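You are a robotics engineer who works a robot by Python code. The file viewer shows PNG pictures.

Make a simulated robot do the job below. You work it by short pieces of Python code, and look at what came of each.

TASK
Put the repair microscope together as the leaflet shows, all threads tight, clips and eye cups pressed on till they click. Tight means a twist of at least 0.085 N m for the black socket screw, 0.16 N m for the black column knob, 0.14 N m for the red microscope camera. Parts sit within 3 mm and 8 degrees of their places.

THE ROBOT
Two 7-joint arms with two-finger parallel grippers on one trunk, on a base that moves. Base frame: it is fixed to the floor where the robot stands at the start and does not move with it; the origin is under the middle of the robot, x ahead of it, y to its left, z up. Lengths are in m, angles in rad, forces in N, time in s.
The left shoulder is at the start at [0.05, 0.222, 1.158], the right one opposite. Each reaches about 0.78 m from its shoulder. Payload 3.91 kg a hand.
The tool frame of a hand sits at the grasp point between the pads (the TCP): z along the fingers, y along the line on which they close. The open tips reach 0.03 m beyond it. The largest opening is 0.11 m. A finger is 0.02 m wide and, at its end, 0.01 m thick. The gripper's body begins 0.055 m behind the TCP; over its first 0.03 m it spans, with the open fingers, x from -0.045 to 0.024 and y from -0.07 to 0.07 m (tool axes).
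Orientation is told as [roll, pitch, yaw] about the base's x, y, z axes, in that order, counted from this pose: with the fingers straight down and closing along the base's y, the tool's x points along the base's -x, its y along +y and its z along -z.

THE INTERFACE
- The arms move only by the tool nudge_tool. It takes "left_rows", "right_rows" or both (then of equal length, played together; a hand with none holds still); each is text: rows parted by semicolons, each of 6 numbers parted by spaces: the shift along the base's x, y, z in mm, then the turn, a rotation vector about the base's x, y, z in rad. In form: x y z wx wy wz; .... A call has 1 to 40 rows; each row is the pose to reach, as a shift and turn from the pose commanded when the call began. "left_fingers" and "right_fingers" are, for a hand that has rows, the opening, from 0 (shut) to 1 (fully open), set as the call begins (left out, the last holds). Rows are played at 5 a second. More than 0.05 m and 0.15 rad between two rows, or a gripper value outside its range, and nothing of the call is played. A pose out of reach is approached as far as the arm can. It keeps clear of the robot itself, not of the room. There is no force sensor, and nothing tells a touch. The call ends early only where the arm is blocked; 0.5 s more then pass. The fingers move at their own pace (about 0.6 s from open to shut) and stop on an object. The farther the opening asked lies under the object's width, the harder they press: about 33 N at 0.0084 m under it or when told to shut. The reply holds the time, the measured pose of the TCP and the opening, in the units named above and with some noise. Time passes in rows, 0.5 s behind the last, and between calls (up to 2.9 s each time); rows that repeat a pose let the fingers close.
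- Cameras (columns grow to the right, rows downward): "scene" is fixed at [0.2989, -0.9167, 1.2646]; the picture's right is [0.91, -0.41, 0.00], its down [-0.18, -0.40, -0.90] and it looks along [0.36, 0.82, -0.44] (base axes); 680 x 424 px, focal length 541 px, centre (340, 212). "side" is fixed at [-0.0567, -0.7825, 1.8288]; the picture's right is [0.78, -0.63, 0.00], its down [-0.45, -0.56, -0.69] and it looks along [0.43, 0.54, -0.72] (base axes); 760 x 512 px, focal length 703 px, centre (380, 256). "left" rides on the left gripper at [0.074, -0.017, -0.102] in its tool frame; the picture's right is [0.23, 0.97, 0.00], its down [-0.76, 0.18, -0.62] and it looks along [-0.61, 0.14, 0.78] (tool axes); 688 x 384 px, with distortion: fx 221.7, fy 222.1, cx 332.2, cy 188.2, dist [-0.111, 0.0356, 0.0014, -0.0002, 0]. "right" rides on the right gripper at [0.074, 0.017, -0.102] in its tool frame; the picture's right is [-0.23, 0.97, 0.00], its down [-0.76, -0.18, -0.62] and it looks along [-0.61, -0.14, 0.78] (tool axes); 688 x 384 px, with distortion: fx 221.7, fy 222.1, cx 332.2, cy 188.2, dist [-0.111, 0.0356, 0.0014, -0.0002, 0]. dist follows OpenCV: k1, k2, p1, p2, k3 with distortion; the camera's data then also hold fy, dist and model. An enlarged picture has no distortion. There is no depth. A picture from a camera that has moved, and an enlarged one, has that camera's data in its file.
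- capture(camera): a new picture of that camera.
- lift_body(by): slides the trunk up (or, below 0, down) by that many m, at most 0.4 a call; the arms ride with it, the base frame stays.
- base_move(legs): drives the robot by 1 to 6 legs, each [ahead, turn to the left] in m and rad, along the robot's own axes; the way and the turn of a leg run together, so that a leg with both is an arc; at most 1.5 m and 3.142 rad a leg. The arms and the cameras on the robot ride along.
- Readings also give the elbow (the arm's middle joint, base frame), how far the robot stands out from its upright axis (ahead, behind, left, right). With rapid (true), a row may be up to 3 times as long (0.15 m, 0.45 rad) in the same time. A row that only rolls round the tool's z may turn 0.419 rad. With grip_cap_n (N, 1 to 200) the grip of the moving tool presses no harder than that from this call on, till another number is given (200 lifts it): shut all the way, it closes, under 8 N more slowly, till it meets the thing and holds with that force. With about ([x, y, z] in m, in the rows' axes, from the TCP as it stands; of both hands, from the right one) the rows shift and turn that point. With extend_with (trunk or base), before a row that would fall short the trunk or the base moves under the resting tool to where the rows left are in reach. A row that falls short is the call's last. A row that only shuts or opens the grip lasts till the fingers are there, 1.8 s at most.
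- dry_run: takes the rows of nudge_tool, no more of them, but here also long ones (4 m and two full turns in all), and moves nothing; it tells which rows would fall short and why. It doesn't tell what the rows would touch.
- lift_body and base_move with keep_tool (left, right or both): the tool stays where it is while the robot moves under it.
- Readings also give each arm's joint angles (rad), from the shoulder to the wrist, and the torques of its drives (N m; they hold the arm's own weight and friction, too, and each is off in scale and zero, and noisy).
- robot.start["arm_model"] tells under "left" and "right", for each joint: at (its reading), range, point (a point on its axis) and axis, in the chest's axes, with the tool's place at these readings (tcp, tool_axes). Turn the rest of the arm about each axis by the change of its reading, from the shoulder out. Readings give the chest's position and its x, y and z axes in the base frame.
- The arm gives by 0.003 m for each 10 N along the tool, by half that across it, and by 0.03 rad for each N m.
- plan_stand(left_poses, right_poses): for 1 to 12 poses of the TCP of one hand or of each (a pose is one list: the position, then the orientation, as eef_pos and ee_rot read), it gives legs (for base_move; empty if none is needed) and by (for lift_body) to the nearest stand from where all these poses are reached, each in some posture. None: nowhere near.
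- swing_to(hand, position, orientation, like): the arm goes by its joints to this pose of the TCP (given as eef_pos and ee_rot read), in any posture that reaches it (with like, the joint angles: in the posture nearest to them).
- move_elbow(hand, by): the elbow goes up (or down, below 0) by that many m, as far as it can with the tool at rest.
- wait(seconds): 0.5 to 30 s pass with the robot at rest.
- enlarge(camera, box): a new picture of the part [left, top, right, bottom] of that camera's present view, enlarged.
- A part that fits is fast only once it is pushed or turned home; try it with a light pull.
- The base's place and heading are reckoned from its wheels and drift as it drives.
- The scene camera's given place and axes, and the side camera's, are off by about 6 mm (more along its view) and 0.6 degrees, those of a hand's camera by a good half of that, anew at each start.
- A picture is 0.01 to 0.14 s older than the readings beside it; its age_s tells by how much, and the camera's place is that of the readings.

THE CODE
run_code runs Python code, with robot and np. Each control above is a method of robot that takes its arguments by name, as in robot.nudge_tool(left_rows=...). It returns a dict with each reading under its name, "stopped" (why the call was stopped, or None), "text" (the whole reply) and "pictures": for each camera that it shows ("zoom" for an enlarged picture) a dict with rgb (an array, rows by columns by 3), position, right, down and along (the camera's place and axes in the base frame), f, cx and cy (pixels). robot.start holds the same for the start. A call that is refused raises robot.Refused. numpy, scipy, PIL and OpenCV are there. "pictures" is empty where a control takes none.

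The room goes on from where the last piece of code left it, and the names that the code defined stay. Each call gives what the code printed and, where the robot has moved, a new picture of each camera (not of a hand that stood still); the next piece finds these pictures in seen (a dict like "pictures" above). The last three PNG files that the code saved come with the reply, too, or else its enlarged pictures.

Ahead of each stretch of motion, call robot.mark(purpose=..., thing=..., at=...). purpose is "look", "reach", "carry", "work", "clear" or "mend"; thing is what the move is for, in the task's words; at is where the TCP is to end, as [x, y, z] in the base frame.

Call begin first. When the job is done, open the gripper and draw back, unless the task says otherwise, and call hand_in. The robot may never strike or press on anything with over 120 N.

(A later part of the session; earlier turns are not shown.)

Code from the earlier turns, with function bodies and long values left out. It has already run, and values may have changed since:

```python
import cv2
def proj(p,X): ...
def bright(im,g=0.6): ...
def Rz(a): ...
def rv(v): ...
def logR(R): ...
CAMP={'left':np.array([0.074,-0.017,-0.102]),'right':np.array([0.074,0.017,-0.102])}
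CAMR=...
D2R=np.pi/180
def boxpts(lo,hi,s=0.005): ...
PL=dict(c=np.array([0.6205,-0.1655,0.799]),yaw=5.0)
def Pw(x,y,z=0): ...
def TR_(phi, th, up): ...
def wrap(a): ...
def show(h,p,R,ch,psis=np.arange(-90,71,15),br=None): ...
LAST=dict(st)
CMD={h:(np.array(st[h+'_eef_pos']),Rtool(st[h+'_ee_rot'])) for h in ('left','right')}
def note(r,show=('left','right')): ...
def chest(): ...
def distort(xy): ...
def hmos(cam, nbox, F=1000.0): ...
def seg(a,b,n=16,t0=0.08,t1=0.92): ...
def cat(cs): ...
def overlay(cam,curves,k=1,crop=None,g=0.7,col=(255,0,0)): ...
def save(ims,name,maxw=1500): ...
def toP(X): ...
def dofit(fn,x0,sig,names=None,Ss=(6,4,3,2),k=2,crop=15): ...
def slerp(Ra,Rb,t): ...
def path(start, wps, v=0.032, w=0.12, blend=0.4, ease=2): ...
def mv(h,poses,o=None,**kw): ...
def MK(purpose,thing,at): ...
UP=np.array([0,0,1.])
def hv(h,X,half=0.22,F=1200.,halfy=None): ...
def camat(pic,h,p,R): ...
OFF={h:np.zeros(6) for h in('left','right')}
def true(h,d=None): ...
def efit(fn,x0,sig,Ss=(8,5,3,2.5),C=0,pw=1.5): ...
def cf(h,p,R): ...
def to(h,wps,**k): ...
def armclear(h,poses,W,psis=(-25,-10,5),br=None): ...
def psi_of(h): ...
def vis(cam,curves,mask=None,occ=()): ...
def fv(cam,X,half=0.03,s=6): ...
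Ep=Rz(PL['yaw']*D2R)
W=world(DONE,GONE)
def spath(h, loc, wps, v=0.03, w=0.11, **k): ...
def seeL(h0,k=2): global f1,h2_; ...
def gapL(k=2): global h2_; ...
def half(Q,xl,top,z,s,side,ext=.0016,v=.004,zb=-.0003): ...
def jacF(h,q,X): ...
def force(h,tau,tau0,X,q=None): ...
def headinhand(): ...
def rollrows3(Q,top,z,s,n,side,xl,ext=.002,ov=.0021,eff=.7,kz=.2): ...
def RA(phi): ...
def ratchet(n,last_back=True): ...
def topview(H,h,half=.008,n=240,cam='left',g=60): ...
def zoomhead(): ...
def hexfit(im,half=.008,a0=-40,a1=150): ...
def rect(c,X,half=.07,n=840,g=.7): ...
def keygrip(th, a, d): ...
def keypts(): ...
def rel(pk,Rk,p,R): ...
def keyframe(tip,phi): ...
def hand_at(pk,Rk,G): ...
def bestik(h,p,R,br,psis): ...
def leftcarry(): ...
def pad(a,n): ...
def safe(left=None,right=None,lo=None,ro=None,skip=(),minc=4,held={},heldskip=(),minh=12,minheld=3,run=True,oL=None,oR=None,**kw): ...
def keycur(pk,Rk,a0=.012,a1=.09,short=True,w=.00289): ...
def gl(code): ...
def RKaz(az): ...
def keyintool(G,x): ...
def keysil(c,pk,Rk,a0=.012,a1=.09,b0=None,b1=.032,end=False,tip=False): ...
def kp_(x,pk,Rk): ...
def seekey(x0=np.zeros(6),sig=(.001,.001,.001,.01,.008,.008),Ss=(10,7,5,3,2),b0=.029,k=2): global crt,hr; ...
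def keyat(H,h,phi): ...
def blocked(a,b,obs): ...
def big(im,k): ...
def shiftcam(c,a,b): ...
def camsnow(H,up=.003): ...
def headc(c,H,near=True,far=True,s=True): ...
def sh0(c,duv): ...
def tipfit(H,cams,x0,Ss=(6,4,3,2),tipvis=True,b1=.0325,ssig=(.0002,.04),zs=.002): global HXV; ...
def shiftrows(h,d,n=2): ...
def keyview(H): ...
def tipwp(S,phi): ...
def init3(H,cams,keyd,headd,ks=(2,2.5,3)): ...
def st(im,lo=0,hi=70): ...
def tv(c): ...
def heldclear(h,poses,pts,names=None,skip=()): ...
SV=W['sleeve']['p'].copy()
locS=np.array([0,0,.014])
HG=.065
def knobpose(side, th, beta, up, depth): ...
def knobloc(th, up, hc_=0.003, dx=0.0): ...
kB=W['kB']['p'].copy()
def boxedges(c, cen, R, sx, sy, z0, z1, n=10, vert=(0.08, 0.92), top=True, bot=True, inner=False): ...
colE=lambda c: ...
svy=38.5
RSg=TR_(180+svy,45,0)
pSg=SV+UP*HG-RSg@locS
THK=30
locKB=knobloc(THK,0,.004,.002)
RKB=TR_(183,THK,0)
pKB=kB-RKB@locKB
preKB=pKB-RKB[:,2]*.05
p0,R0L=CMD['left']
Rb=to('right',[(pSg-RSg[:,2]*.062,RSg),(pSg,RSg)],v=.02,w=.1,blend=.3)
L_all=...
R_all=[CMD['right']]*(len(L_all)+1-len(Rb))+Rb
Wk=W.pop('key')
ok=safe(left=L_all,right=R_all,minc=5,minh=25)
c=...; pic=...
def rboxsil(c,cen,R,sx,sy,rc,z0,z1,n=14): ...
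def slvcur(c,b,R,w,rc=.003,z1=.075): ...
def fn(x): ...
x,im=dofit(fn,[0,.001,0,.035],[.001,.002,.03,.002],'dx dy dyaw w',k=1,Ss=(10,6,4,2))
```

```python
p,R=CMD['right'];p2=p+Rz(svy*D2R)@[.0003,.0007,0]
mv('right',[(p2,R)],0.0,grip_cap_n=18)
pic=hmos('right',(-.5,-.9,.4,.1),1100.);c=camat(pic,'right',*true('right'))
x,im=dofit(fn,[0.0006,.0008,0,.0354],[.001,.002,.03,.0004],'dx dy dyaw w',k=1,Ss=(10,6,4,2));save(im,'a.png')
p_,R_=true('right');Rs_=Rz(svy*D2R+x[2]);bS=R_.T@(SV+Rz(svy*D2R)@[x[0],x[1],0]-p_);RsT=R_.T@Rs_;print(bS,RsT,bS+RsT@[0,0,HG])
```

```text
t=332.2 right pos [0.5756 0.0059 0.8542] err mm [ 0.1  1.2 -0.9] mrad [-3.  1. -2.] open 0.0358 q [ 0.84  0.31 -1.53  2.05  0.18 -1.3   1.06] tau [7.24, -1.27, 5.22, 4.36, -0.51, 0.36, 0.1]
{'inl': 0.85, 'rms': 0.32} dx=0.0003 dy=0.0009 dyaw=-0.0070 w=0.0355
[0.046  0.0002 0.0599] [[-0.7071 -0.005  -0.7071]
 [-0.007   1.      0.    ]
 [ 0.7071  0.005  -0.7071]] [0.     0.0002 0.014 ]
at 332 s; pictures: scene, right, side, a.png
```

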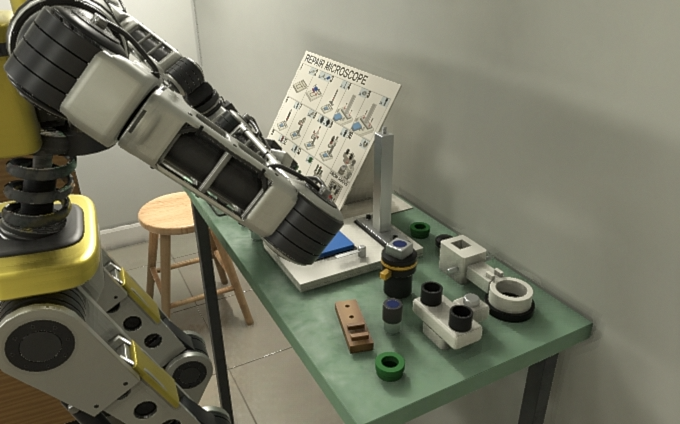

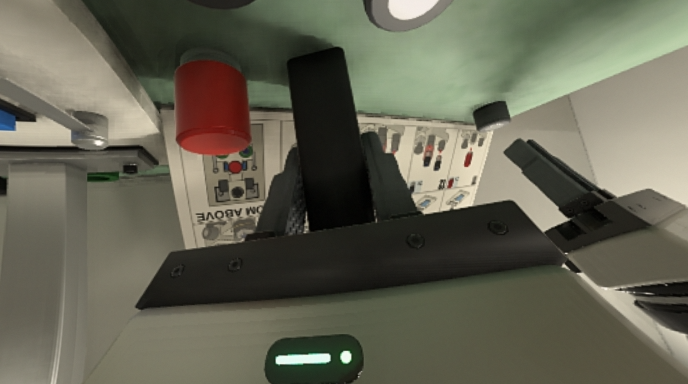

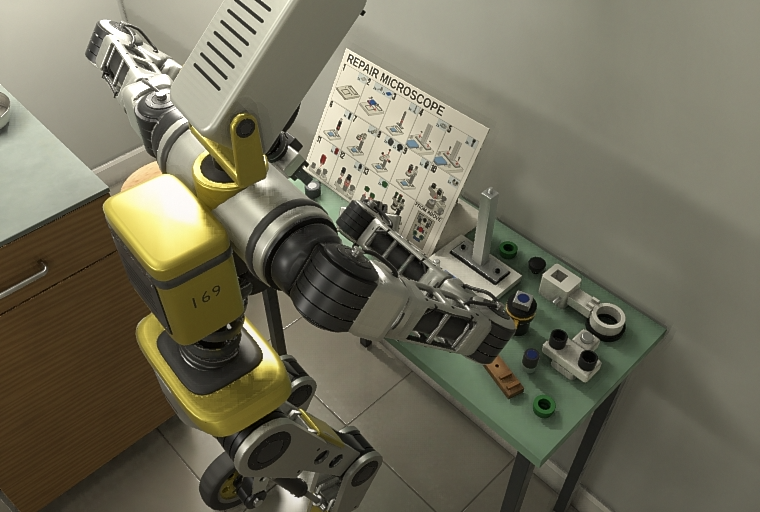

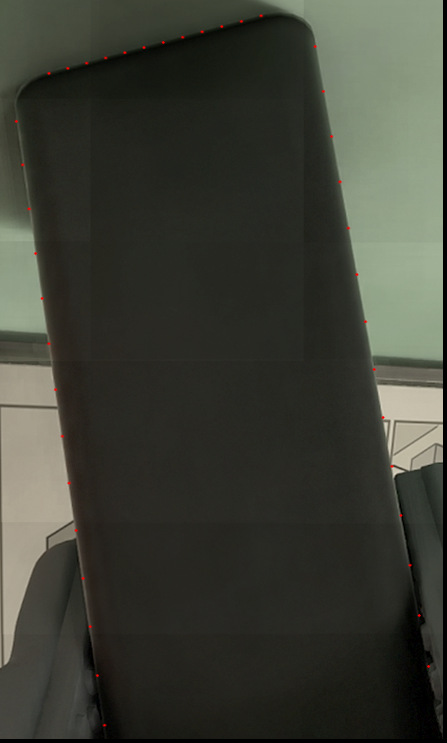

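```python
RsT=TR_(180,45,0).T   # pads square the sleeve
bS=np.array([.046,.0001,.0599]);slp=boxpts([-.018,-.018,0],[.018,.018,.1104],.006)@RsT.T+bS
RSp=TR_(180+PL['yaw'],45,0);W.pop('sleeve')
wps=[(SV+UP*.035,RSg),(np.array([.600,-.045,.93]),slerp(RSg,RSp,.4)),(Pw(.045,.025,.218),slerp(RSg,RSp,.85)),(Pw(.08,0,.216),RSp),(Pw(.08,0,.193),RSp)]
ps=spath('right',bS,wps,v=.032,w=.11)
print(heldclear('right',ps,slp));armclear('right',ps[::3],W)
MK('carry','black sleeve',ps[-1][0])
ok=safe(right=ps,held={'right':slp},heldskip=('table',),minheld=5)
```

```text
[(7.7, 'table'), (22.8, 'red'), (17.6, 'red'), (41.0, 'red'), (68.0, 'leaf'), (76.3, 'leaf'), (80.6, 'leaf'), (74.7, 'A_column'), (48.7, 'A_column'), (27.2, 'A_column'), (19.6, 'A_stud'), (17.4, 'A_stud'), (1.8, 'A_stud'), (-3.9, 'A_stud')]
arm {-25: ((61, 'table', 0), (0.21, 4, 2)), -10: ((91, 'table', 0), (0.21, 4, 2)), 5: ((104, 'zoom', 0), (0.21, 4, 2))}
right 14 rows; clear 24.5 ('tip', 'red') row 0.5; held (-3.9, 'A_stud', 14.0); 
hands 145 row 1; every row is in reach
NOT RUN
at 332 s; pictures: scene, side
```

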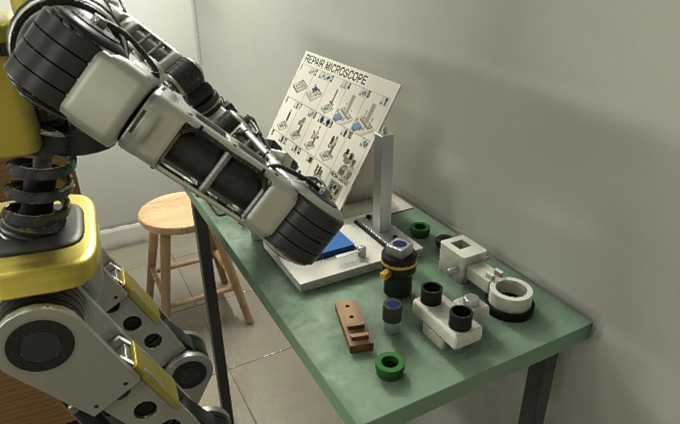

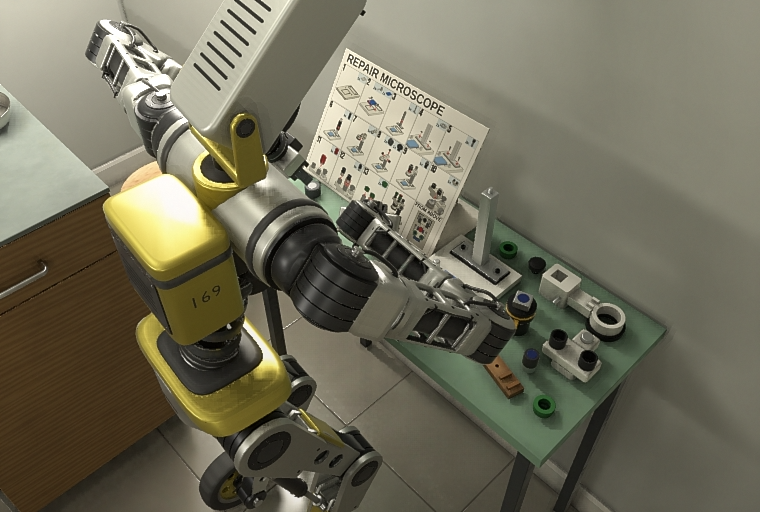

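```python
X=boxpts([-.018,-.018,0],[.018,.018,.1104],.006);X=X[np.abs(X[:,:2]).max(1)>.0115];slp=X@RsT.T+bS
wps[-2]=(Pw(.08,0,.219),RSp);wps[-1]=(Pw(.08,0,.194),RSp)
ps=spath('right',bS,wps,v=.031,w=.11,ease=2.5)
print(heldclear('right',ps,slp),[np.round(toP(p+OFF['right'][:3]+R@bS),4) for p,R in ps[-4:]])
ok=safe(right=ps,held={'right':slp},heldskip=('table',),minheld=5)
if ok:
    CT=Pw(.08,0,.19)
    pic=hmos('right',(-.5,-.93,.3,-.1),1100.);c=camat(pic,'right',*true('right'));f=fv('scene',CT+UP*.02,.075);g=fv('side',CT+UP*.02,.075)
    p_,R_=true('right')
    save([overlay(cm,colE(cm)+rboxsil(cm,p_+R_@bS,R_@RsT,.036,.036,.003,0,.11),1) for cm in(c,f,g)],'a.png')
```

```text
[(5.9, 'table'), (23.6, 'red'), (16.3, 'red'), (32.2, 'red'), (58.8, 'red'), (73.6, 'leaf'), (79.3, 'leaf'), (81.2, 'leaf'), (62.5, 'A_column'), (37.9, 'A_column'), (25.5, 'A_column'), (19.3, 'A_stud'), (18.1, 'A_stud'), (8.0, 'A_stud'), (7.0, 'A_column')] [array([0.0565, 0.0168, 0.2182]), array([0.0784, 0.0011, 0.2159]), array([ 0.0801, -0.0001,  0.2   ]), array([ 0.0801, -0.0001,  0.194 ])]
right 15 rows; clear 24.0 ('tip', 'red') row 0.5; held (7.0, 'A_column', 15.0); 
hands 144 row 1; every row is in reach
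t=335.6 right pos [ 0.6956 -0.1627  1.0666] err mm [-0.1  1.9 -0.5] mrad [ 2. -2.  0.] open 0.0358 q [ 1.3   0.58 -1.13  2.14  0.74 -1.73  1.21] tau [10.22, 0.12, 6.24, 1.69, -0.6, 0.26, 0.08]
at 336 s; pictures: scene, right, side, a.png
```

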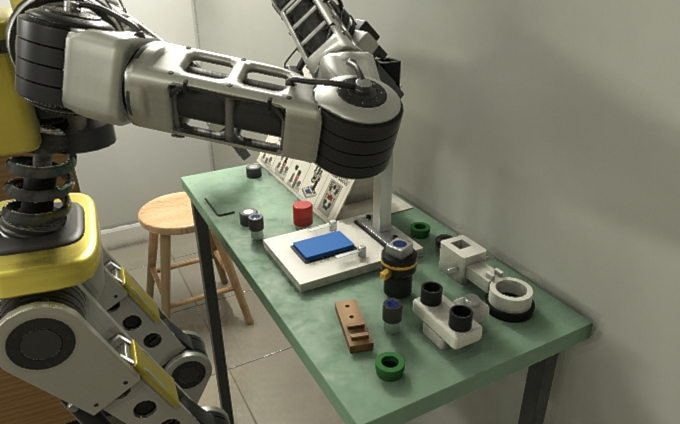

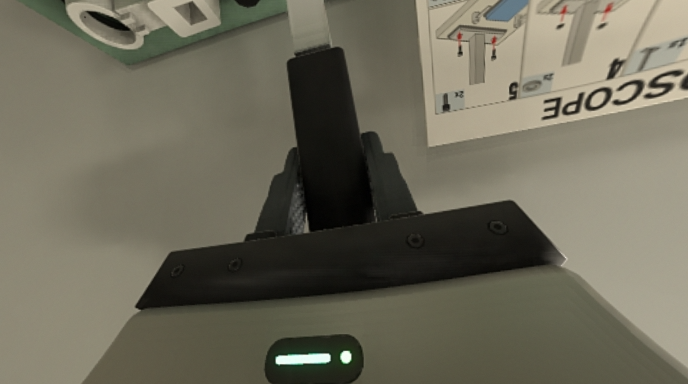

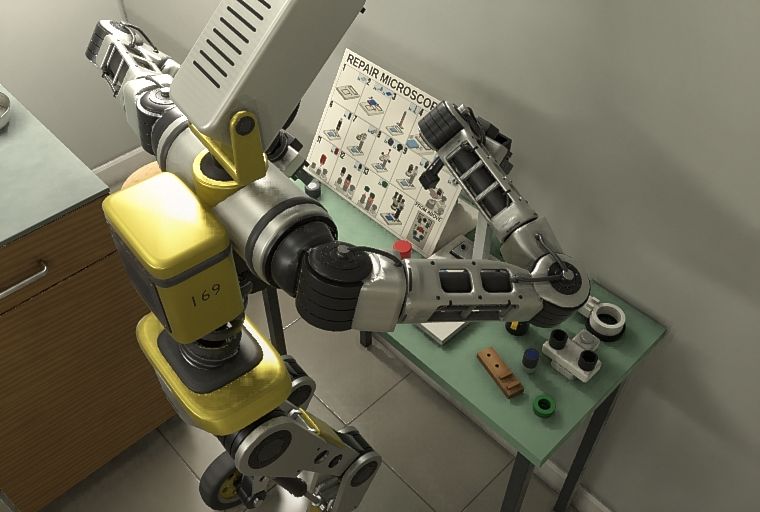

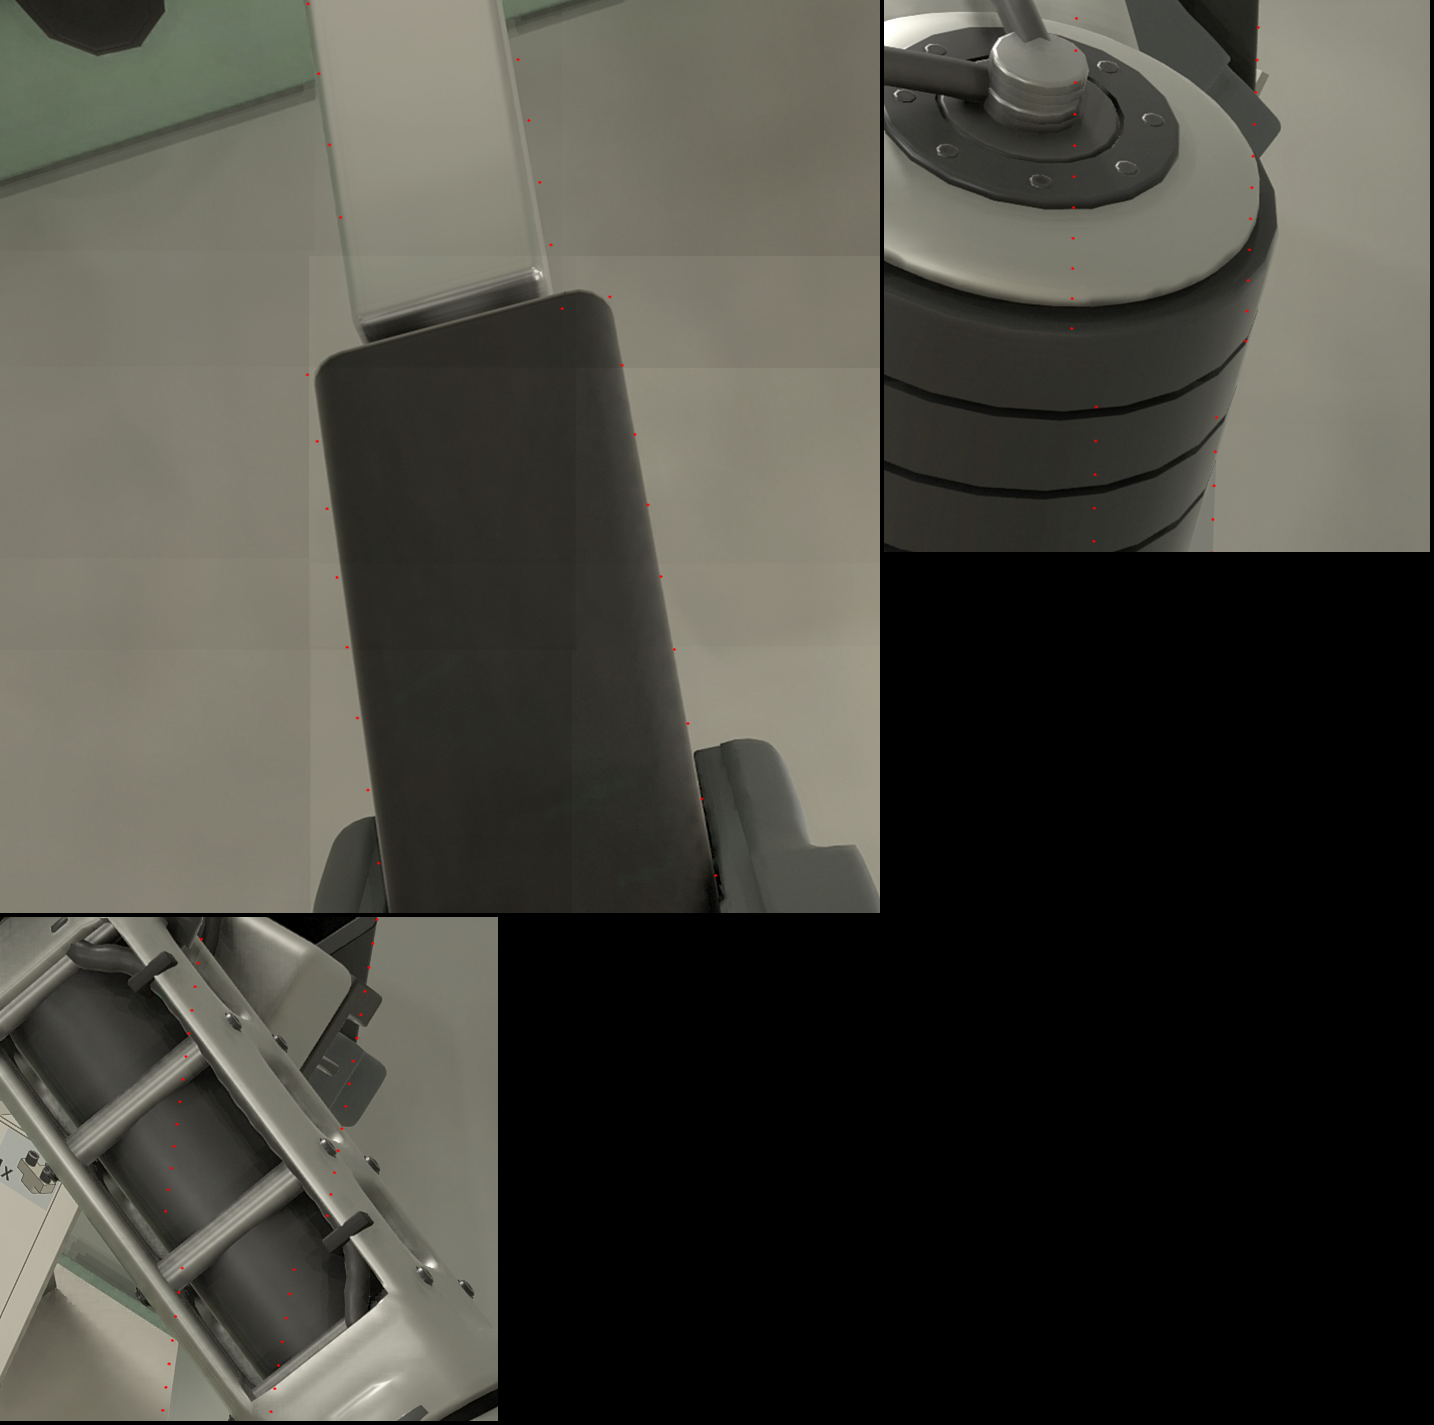

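```python
r=robot.capture(camera='left');im=r['pictures']['left']['rgb']
p,R=CMD['left'];n=((CT-p)@R-CAMP['left'])@CAMR['left'];print(n[:2]/n[2],distort([n[:2]/n[2]]))
f=fv('scene',Pw(.08,0,.17),.17,4)
p_,R_=true('right')
save([big(bright(im),1.2),overlay(f,colE(f)+rboxsil(f,p_+R_@bS,R_@RsT,.036,.036,.003,0,.11),1)],'a.png',1800)
```

```text
[-2.8983  0.6114] [[-1447.7277   567.0246]]
at 336 s; pictures: a.png
```

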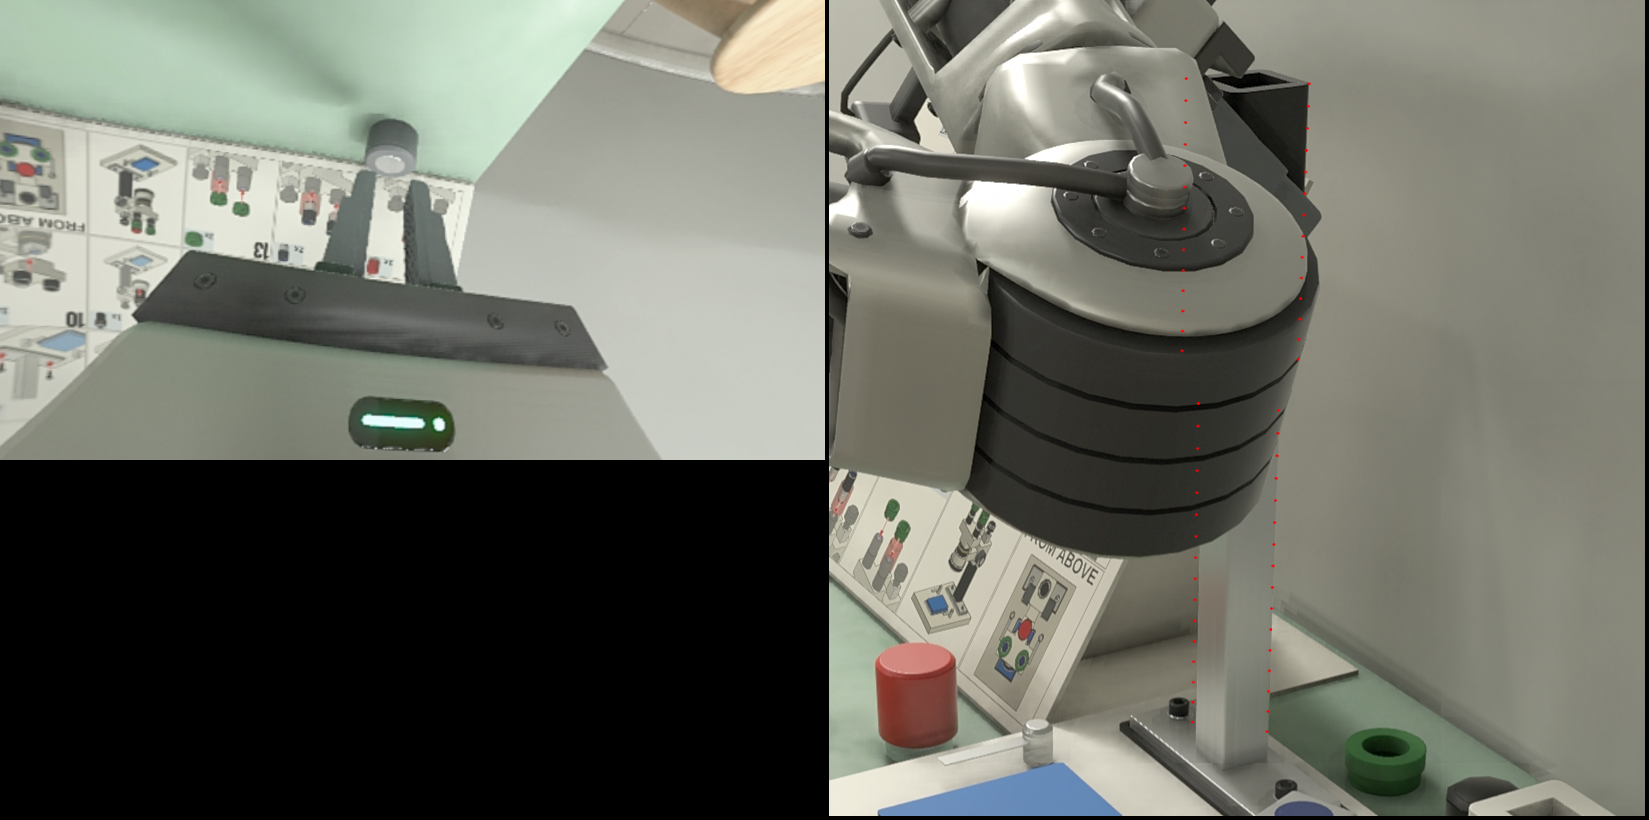

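```python
ch=chest();print(psi_of('right'),LAST['right_elbow'])
p,R=CMD['right'];show('right',p,R,ch,np.arange(-50,11,10),-1)
armclear('right',[(p-UP*z,R) for z in(0,.06,.12,.186)],W,psis=(-45,-35,-25,-10))
```

```text
-23 [0.5241, -0.4406, 1.0985]
   0.04 6 -49 [ 0.94  0.33 -0.72  2.14  0.43 -1.96  0.84] [ 0.51 -0.38  1.  ]
   0.12 6 -40 [ 1.06  0.44 -0.85  2.14  0.56 -1.89  0.99] [ 0.52 -0.41  1.03]
   0.21 6 -29 [ 1.19  0.53 -1.    2.14  0.68 -1.8   1.12] [ 0.52 -0.43  1.07]
   0.31 6 -20 [ 1.35  0.6  -1.18  2.14  0.78 -1.7   1.24] [ 0.52 -0.45  1.11]
   0.37 4 -9 [ 1.53  0.65 -1.37  2.14  0.86 -1.58  1.34] [ 0.52 -0.46  1.15]
   0.37 4 0 [ 1.72  0.66 -1.57  2.14  0.94 -1.46  1.44] [ 0.52 -0.46  1.19]
   0.37 4 9 [ 1.91  0.65 -1.77  2.14  1.   -1.33  1.53] [ 0.51 -0.46  1.24]
arm {-45: ((74, 'table', 3), (0.08, 6, 0)), -35: ((86, 'A_column', 3), (0.16, 6, 0)), -25: ((86, 'A_column', 3), (0.26, 6, 0)), -10: ((86, 'A_column', 3), (0.36, 4, 1))}
at 336 s; pictures: none, as the robot has not moved
```

```python
MK('look','black sleeve over the column',true('right')[0])
r=robot.move_elbow(hand='right',by=0.08);note(r,('right',));print(r['right_elbow'])
def slvpics():
    pic=hmos('right',(-.5,-.93,.3,-.1),1100.);return pic,fv('scene',CT-UP*.01,.07)
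pic,f=slvpics();c=camat(pic,'right',*true('right'));p_,R_=true('right')
save([overlay(cm,colE(cm)+rboxsil(cm,p_+R_@bS,R_@RsT,.036,.036,.003,0,.11),k) for cm,k in((c,1),(f,1.6))],'a.png',1800)
```

```text
t=336.7 right pos [ 0.6953 -0.1626  1.0669] err mm [-0.4  2.  -0.2] mrad [ 2. -3. -1.] open 0.0358 q [ 1.65  0.66 -1.5   2.14  0.91 -1.51  1.41] tau [9.92, 0.81, 6.89, -0.02, -0.57, 0.1, 0.04]
[0.5209, -0.4602, 1.1804]
at 337 s; pictures: scene, side, a.png
```

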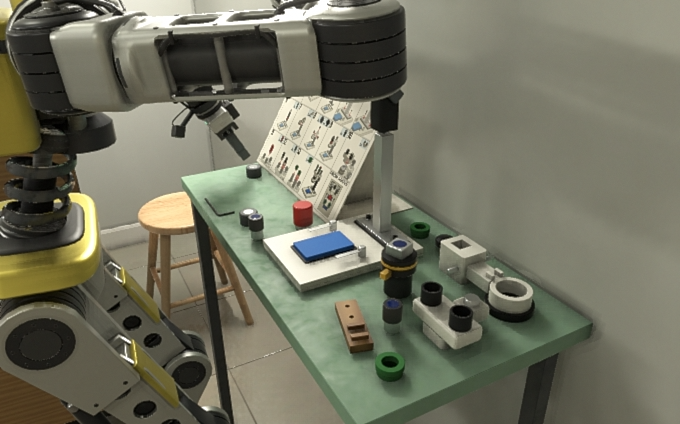

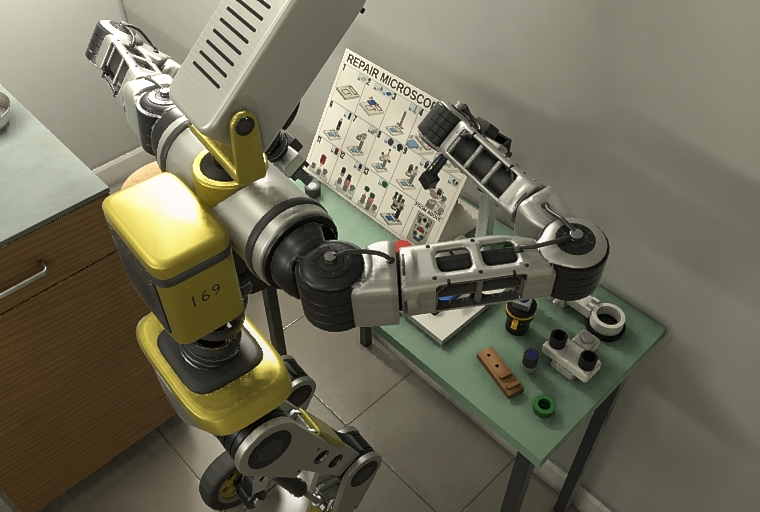

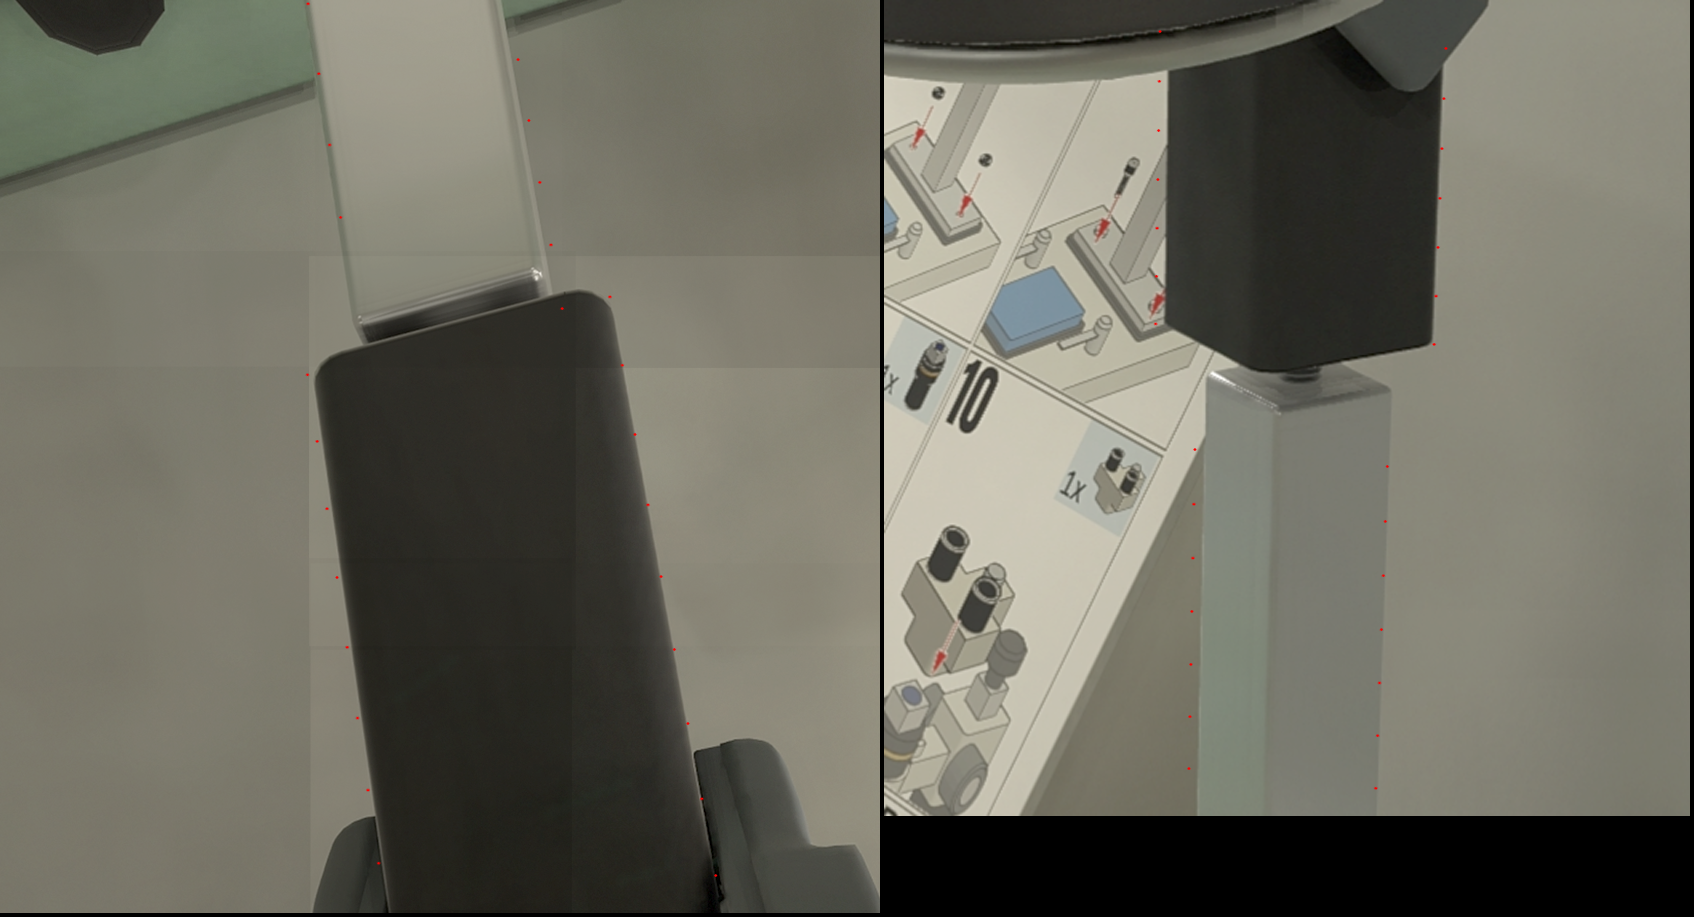

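```python
CB=Pw(.08,0,0)
def slvfit(pic,f,x0,Ss=(8,5,3,2),ztop=.183,zs=.04,zlo=.125,topedge=True,show=True):
    p_,R_=true('right');c0=camat(pic,'right',p_,R_);b0=p_+R_@bS;Rs0=R_@RsT
    def fn(x):
        Q=rv(x[3:6]);b=b0+x[:3];Rs=Q@Rs0
        c=dict(c0);Q2=rv(x[3:6]+x[6:9]);c.update(position=b+x[9:12]+Q2@(c0['position']-b0),right=Q2@c0['right'],down=Q2@c0['down'],along=Q2@c0['along'])
        f2=shiftcam(f,*x[12:14]);ws,rs,wc,rcc,zt=x[14:19]
        hb=lambda a,b_:seg(b+Rs@[a[0]*ws/2,a[1]*ws/2,0],b+Rs@[b_[0]*ws/2,b_[1]*ws/2,0],10,.15,.85)
        o1=rboxsil(c,b,Rs,ws,ws,rs,.003,.05)+[hb((-1,-1),(-1,1))]+rboxsil(c,CB,Ep,wc,wc,rcc,zlo,ztop)
        o2=rboxsil(f2,b,Rs,ws,ws,rs,.002,zs)+[hb((-1,-1),(-1,1)),hb((-1,-1),(1,-1))]+rboxsil(f2,CB,Ep,wc,wc,rcc,.115,ztop)
        if topedge: o2+=[seg(CB+Ep@[wc/2-.0005,-wc/2,zt],CB+Ep@[wc/2-.0005,wc/2,zt],5,.1,.5),seg(CB+Ep@[-wc/2,wc/2-.0005,zt],CB+Ep@[wc/2,wc/2-.0005,zt],4,.08,.25)]
        return [(c,vis(c,o1)),(f2,vis(f2,o2))] if 0 else [(c,cat(o1)),(f2,cat(o2))]
    sig=[.002]*3+[.008]*3+[.003]*3+[.0005]*3+[.002]*2+[.0004,.0007,.0005,.0005,.0007]
    x,i=efit(fn,x0,sig,Ss);b=b0+x[:3];Rs=rv(x[3:6])@Rs0
    print(i,'bottom-top mm',np.round((Ep.T@(b-CB)-[0,0,x[18]])*1000,2),'rot mrad',np.round(logR(Ep.T@Rs)*1000,1),'in grip',np.round(x[6:12]*1000,1),'rest',np.round(x[12:]*1000,2))
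    return x,[overlay(c,[cur],k) for (c,cur),k in zip(fn(x),(1,1.6))]
x0=np.r_[np.zeros(12),-.0008,0,.0355,.003,.0235,.0015,.1865]
xs,ims=slvfit(pic,f,x0);xs,ims=slvfit(pic,f,xs,Ss=(3,2));save(ims,'a.png',1800)
```

```text
{'inl': 0.85, 'rms': 0.41} bottom-top mm [-0.43  0.54  8.58] rot mrad [4.  3.6 4.7] in grip [-1.9  0.9  1.7  0.2 -0.1 -0.1] rest [ -0.98  -0.5   35.59   4.15  23.38   0.88 186.31]
{'inl': 0.93, 'rms': 0.27} bottom-top mm [-0.27  0.49  8.57] rot mrad [4.  2.4 7.4] in grip [-3.1  1.4  2.8  0.3 -0.1 -0.2] rest [ -0.94  -0.47  35.75   4.85  23.27   0.5  186.3 ]
at 337 s; pictures: a.png
```

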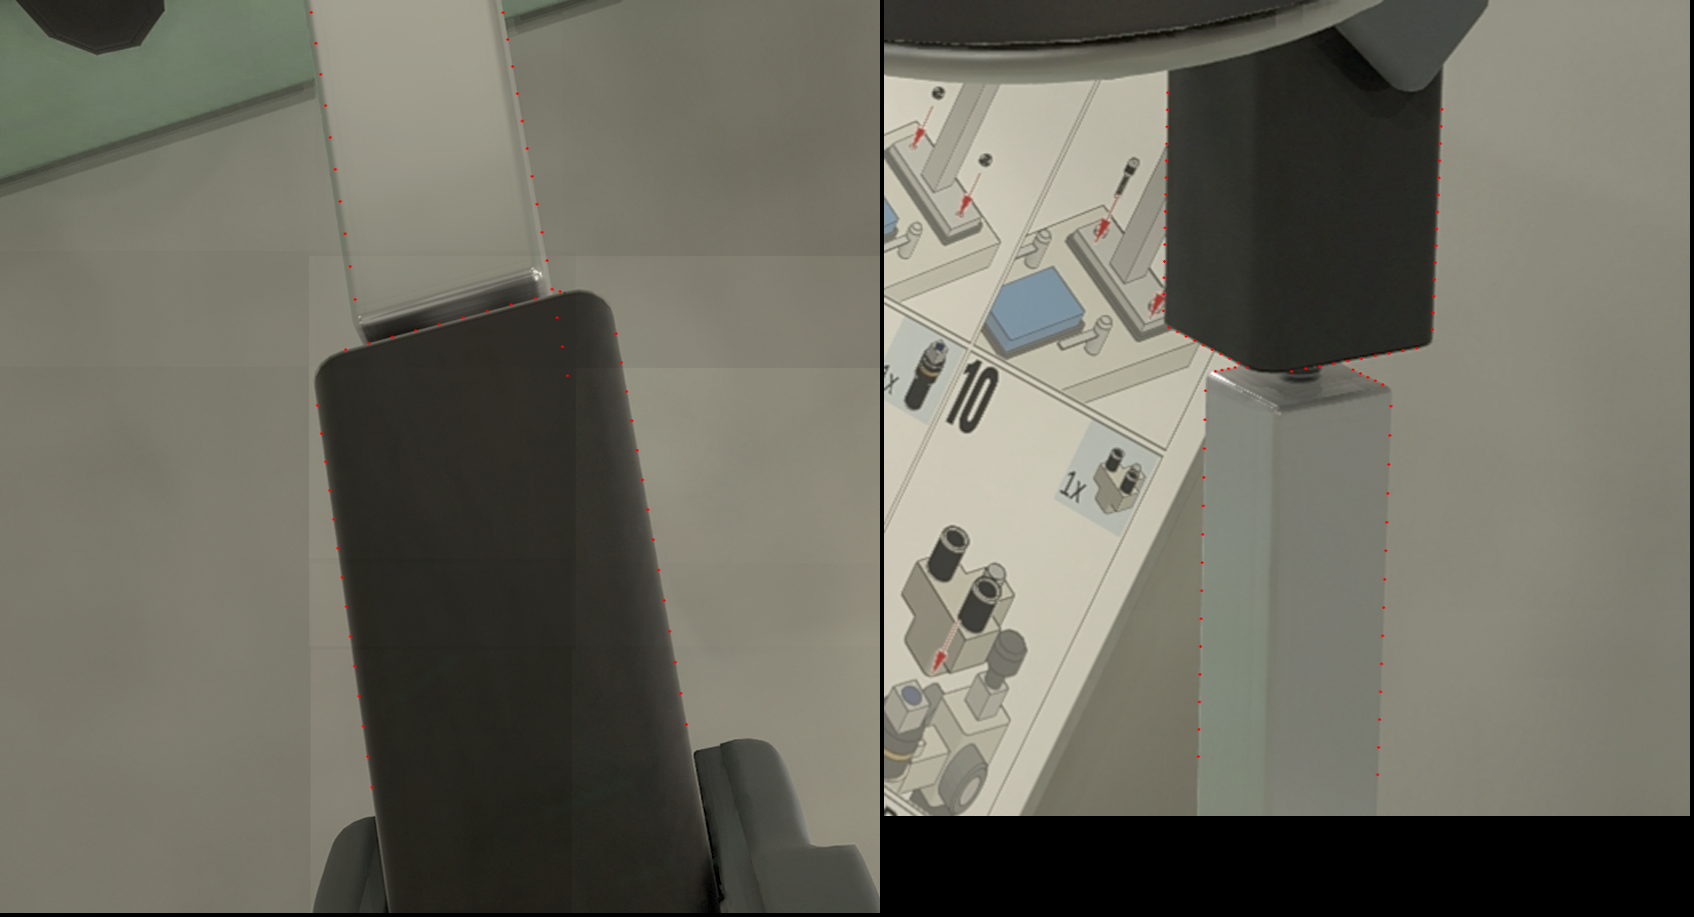

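```python
def planeview(c,O,ex,ey,hx,hy,res=2e-5*2.5,g=.7):
    X,Y=np.meshgrid(np.arange(-hx,hx,res),np.arange(-hy,hy,res))
    uv=proj(c,(O+X[...,None]*ex+Y[...,None]*ey).reshape(-1,3)).reshape(*X.shape,2).astype(np.float32)
    return bright(cv2.remap(c['rgb'],uv[...,0],uv[...,1],cv2.INTER_CUBIC),g)
p_,R_=true('right');hh=hv('right',Pw(.068,0,.186),.17,1330.,.1);c=camat(hh,'right',p_,R_)
v=planeview(c,Pw(.068,0,.186),-Ep[:,1],-UP,.024,.012,4e-5)
G=v.astype(float).mean(2)
for y in range(0,v.shape[0],50): v[y,::6]=(255,0,0)
for s_ in(-.0117,.0117,0): v[::6,int((s_+.024)/4e-5)]=(255,0,0)
save([v],'a.png')
```

```text
at 337 s; pictures: a.png
```

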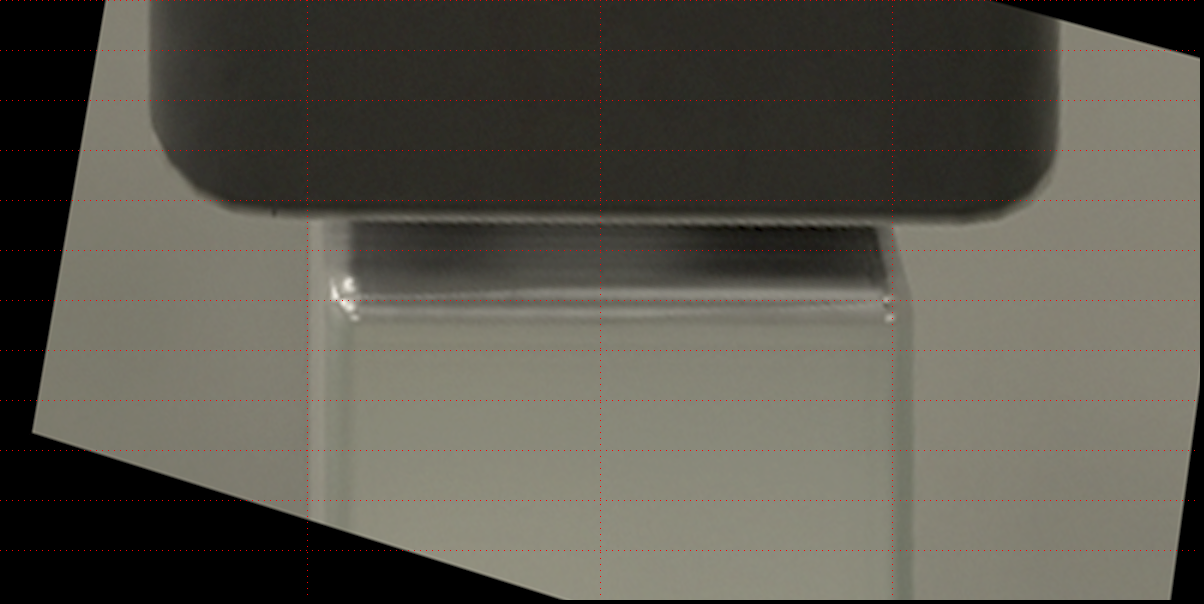

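```python
def heldmove(h,loc,d,w=np.zeros(3),n=2):
    p,R=CMD[h];S=p+R@loc;return [(S+np.asarray(d)*(i+1)/n-rv(np.asarray(w)*(i+1)/n)@R@loc,rv(np.asarray(w)*(i+1)/n)@R) for i in range(n)]
MK('carry','black sleeve, onto the column',true('right')[0]-UP*.186)
mv('right',heldmove('right',bS,Ep@[0,-.0009,-.007],Ep@[-.003,-.002,.010],2))
def slvrect():
    p_,R_=true('right');hh=hv('right',Pw(.068,0,.186),.2,1330.,.14);c=camat(hh,'right',p_,R_)
    v=planeview(c,Pw(.068,0,.183),-Ep[:,1],-UP,.024,.014,5e-5)
    f=fv('scene',Pw(.08,0,.186),.035);e=np.cross(UP,f['position']-CB);e/=np.linalg.norm(e)
    u=planeview(f,Pw(.08,0,.186),e,-UP,.03,.02,8e-5)
    return v,u
v,u=slvrect();save([v,u],'a.png',1800);tau0=np.array(LAST['right_joint torques'])
def prof(im,y0,y1):
    g=im[y0:y1].astype(float).mean((0,2));from scipy.ndimage import gaussian_filter1d as gf;d=gf(g,3,order=1);i=[k for k in range(2,len(d)-2) if abs(d[k])>.25 and abs(d[k])>=max(abs(d[k-1]),abs(d[k+1]))];return [(k,round(d[k],1)) for k in i]
print(prof(v,20,80),prof(v,450,540),prof(u,20,100),prof(u,400,490),sep='\n')
```

```text
t=337.3 right pos [ 0.6964 -0.1653  1.0603] err mm [0.7 0.1 0.2] mrad [ 3.  5. -4.] open 0.0358 q [ 1.63  0.66 -1.5   2.14  0.89 -1.49  1.4 ] tau [10.05, 0.85, 6.66, 0.66, -0.72, 0.15, 0.12]
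[(4, np.float64(7.5)), (140, np.float64(-6.0)), (169, np.float64(-0.5)), (201, np.float64(-0.3)), (866, np.float64(7.7))]
[(32, np.float64(0.4)), (42, np.float64(0.4)), (65, np.float64(0.4)), (82, np.float64(0.4)), (91, np.float64(0.4)), (99, np.float64(0.4)), (114, np.float64(0.4)), (134, np.float64(0.4)), (149, np.float64(0.4)), (161, np.float64(0.4)), (170, np.float64(0.4)), (181, np.float64(0.4)), (190, np.float64(0.4)), (198, np.float64(0.4)), (213, np.float64(0.4)), (224, np.float64(0.4)), (231, np.float64(0.4)), (244, np.float64(0.4)), (257, np.float64(2.4)), (264, np.float64(-0.7)), (284, np.float64(1.3)), (305, np.float64(0.6)), (317, np.float64(0.5)), (717, np.float64(-2.0)), (732, np.float64(2.3))]
[(6, np.float64(0.8)), (23, np.float64(0.8)), (64, np.float64(-1.3)), (77, np.float64(-2.4)), (90, np.float64(1.9)), (102, np.float64(-11.5)), (287, np.float64(-0.5)), (673, np.float64(9.7))]
[(7, np.float64(3.2)), (20, np.float64(-0.6)), (29, np.float64(-1.4)), (50, np.float64(1.8)), (63, np.float64(1.1)), (73, np.float64(-0.6)), (89, np.float64(0.3)), (99, np.float64(1.1)), (113, np.float64(0.5)), (149, np.float64(-1.9)), (160, np.float64(-1.8)), (188, np.float64(2.3)), (196, np.float64(-0.4)), (335, np.float64(-1.0)), (588, np.float64(1.6))]
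at 337 s; pictures: scene, right, side, a.png
```

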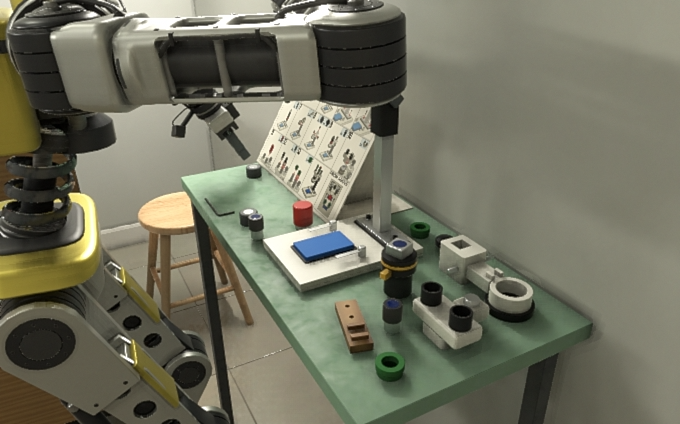

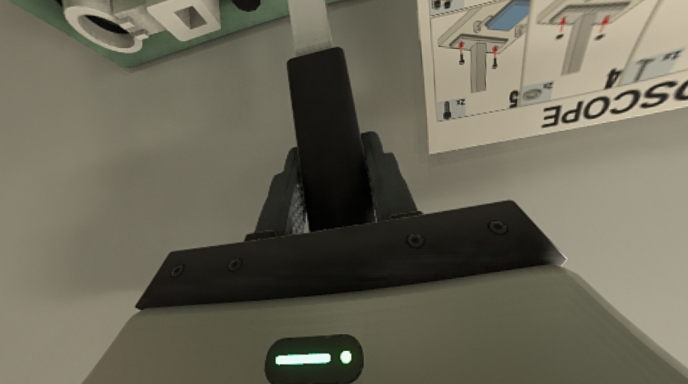

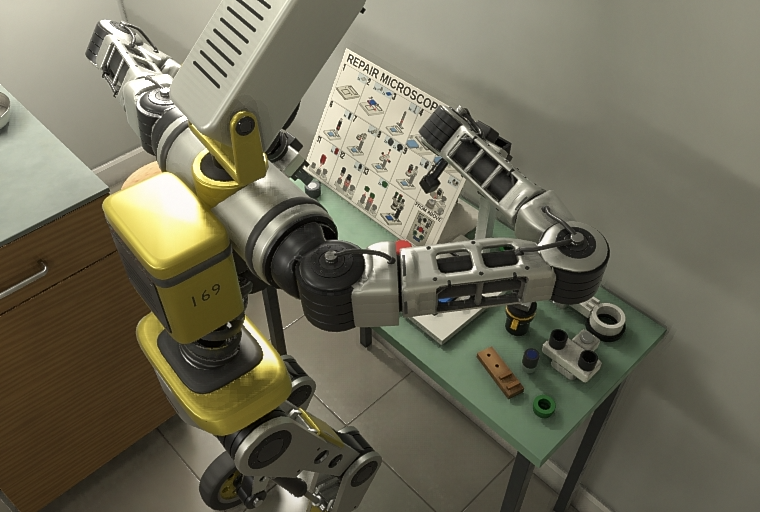

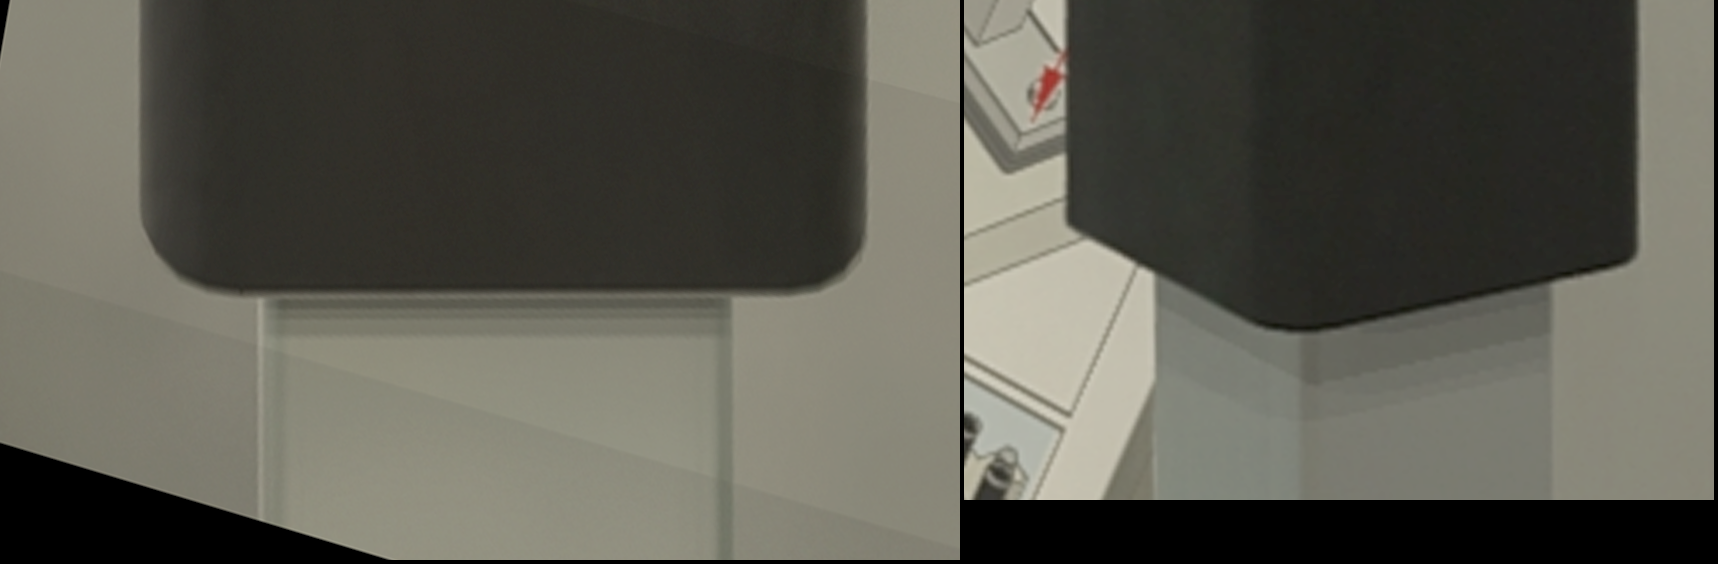

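```python
mv('right',heldmove('right',bS,Ep@[0,-.0001,-.009],n=3))
print(force('right',LAST['right_joint torques'],tau0,CT)[0])
pic=hmos('right',(-.5,-.93,.3,-.1),800.);c=camat(pic,'right',*true('right'));p_,R_=true('right');f=fv('scene',Pw(.08,0,.186),.05)
save([overlay(cm,slvcur(cm,p_+R_@bS,R_@RsT,.0357,.0048,.04),k) for cm,k in((c,1),(f,1.6))],'a.png',1800)
```

```text
t=338.2 right pos [ 0.6969 -0.1653  1.0503] err mm [ 1.2  0.2 -0.8] mrad [ 4.  2. -4.] open 0.0358 q [ 1.62  0.67 -1.53  2.15  0.87 -1.47  1.42] tau [10.12, 0.77, 6.65, 0.76, -0.71, 0.16, 0.11]
[ 0.205  -0.0167 -0.1562]
at 338 s; pictures: scene, right, side, a.png
```

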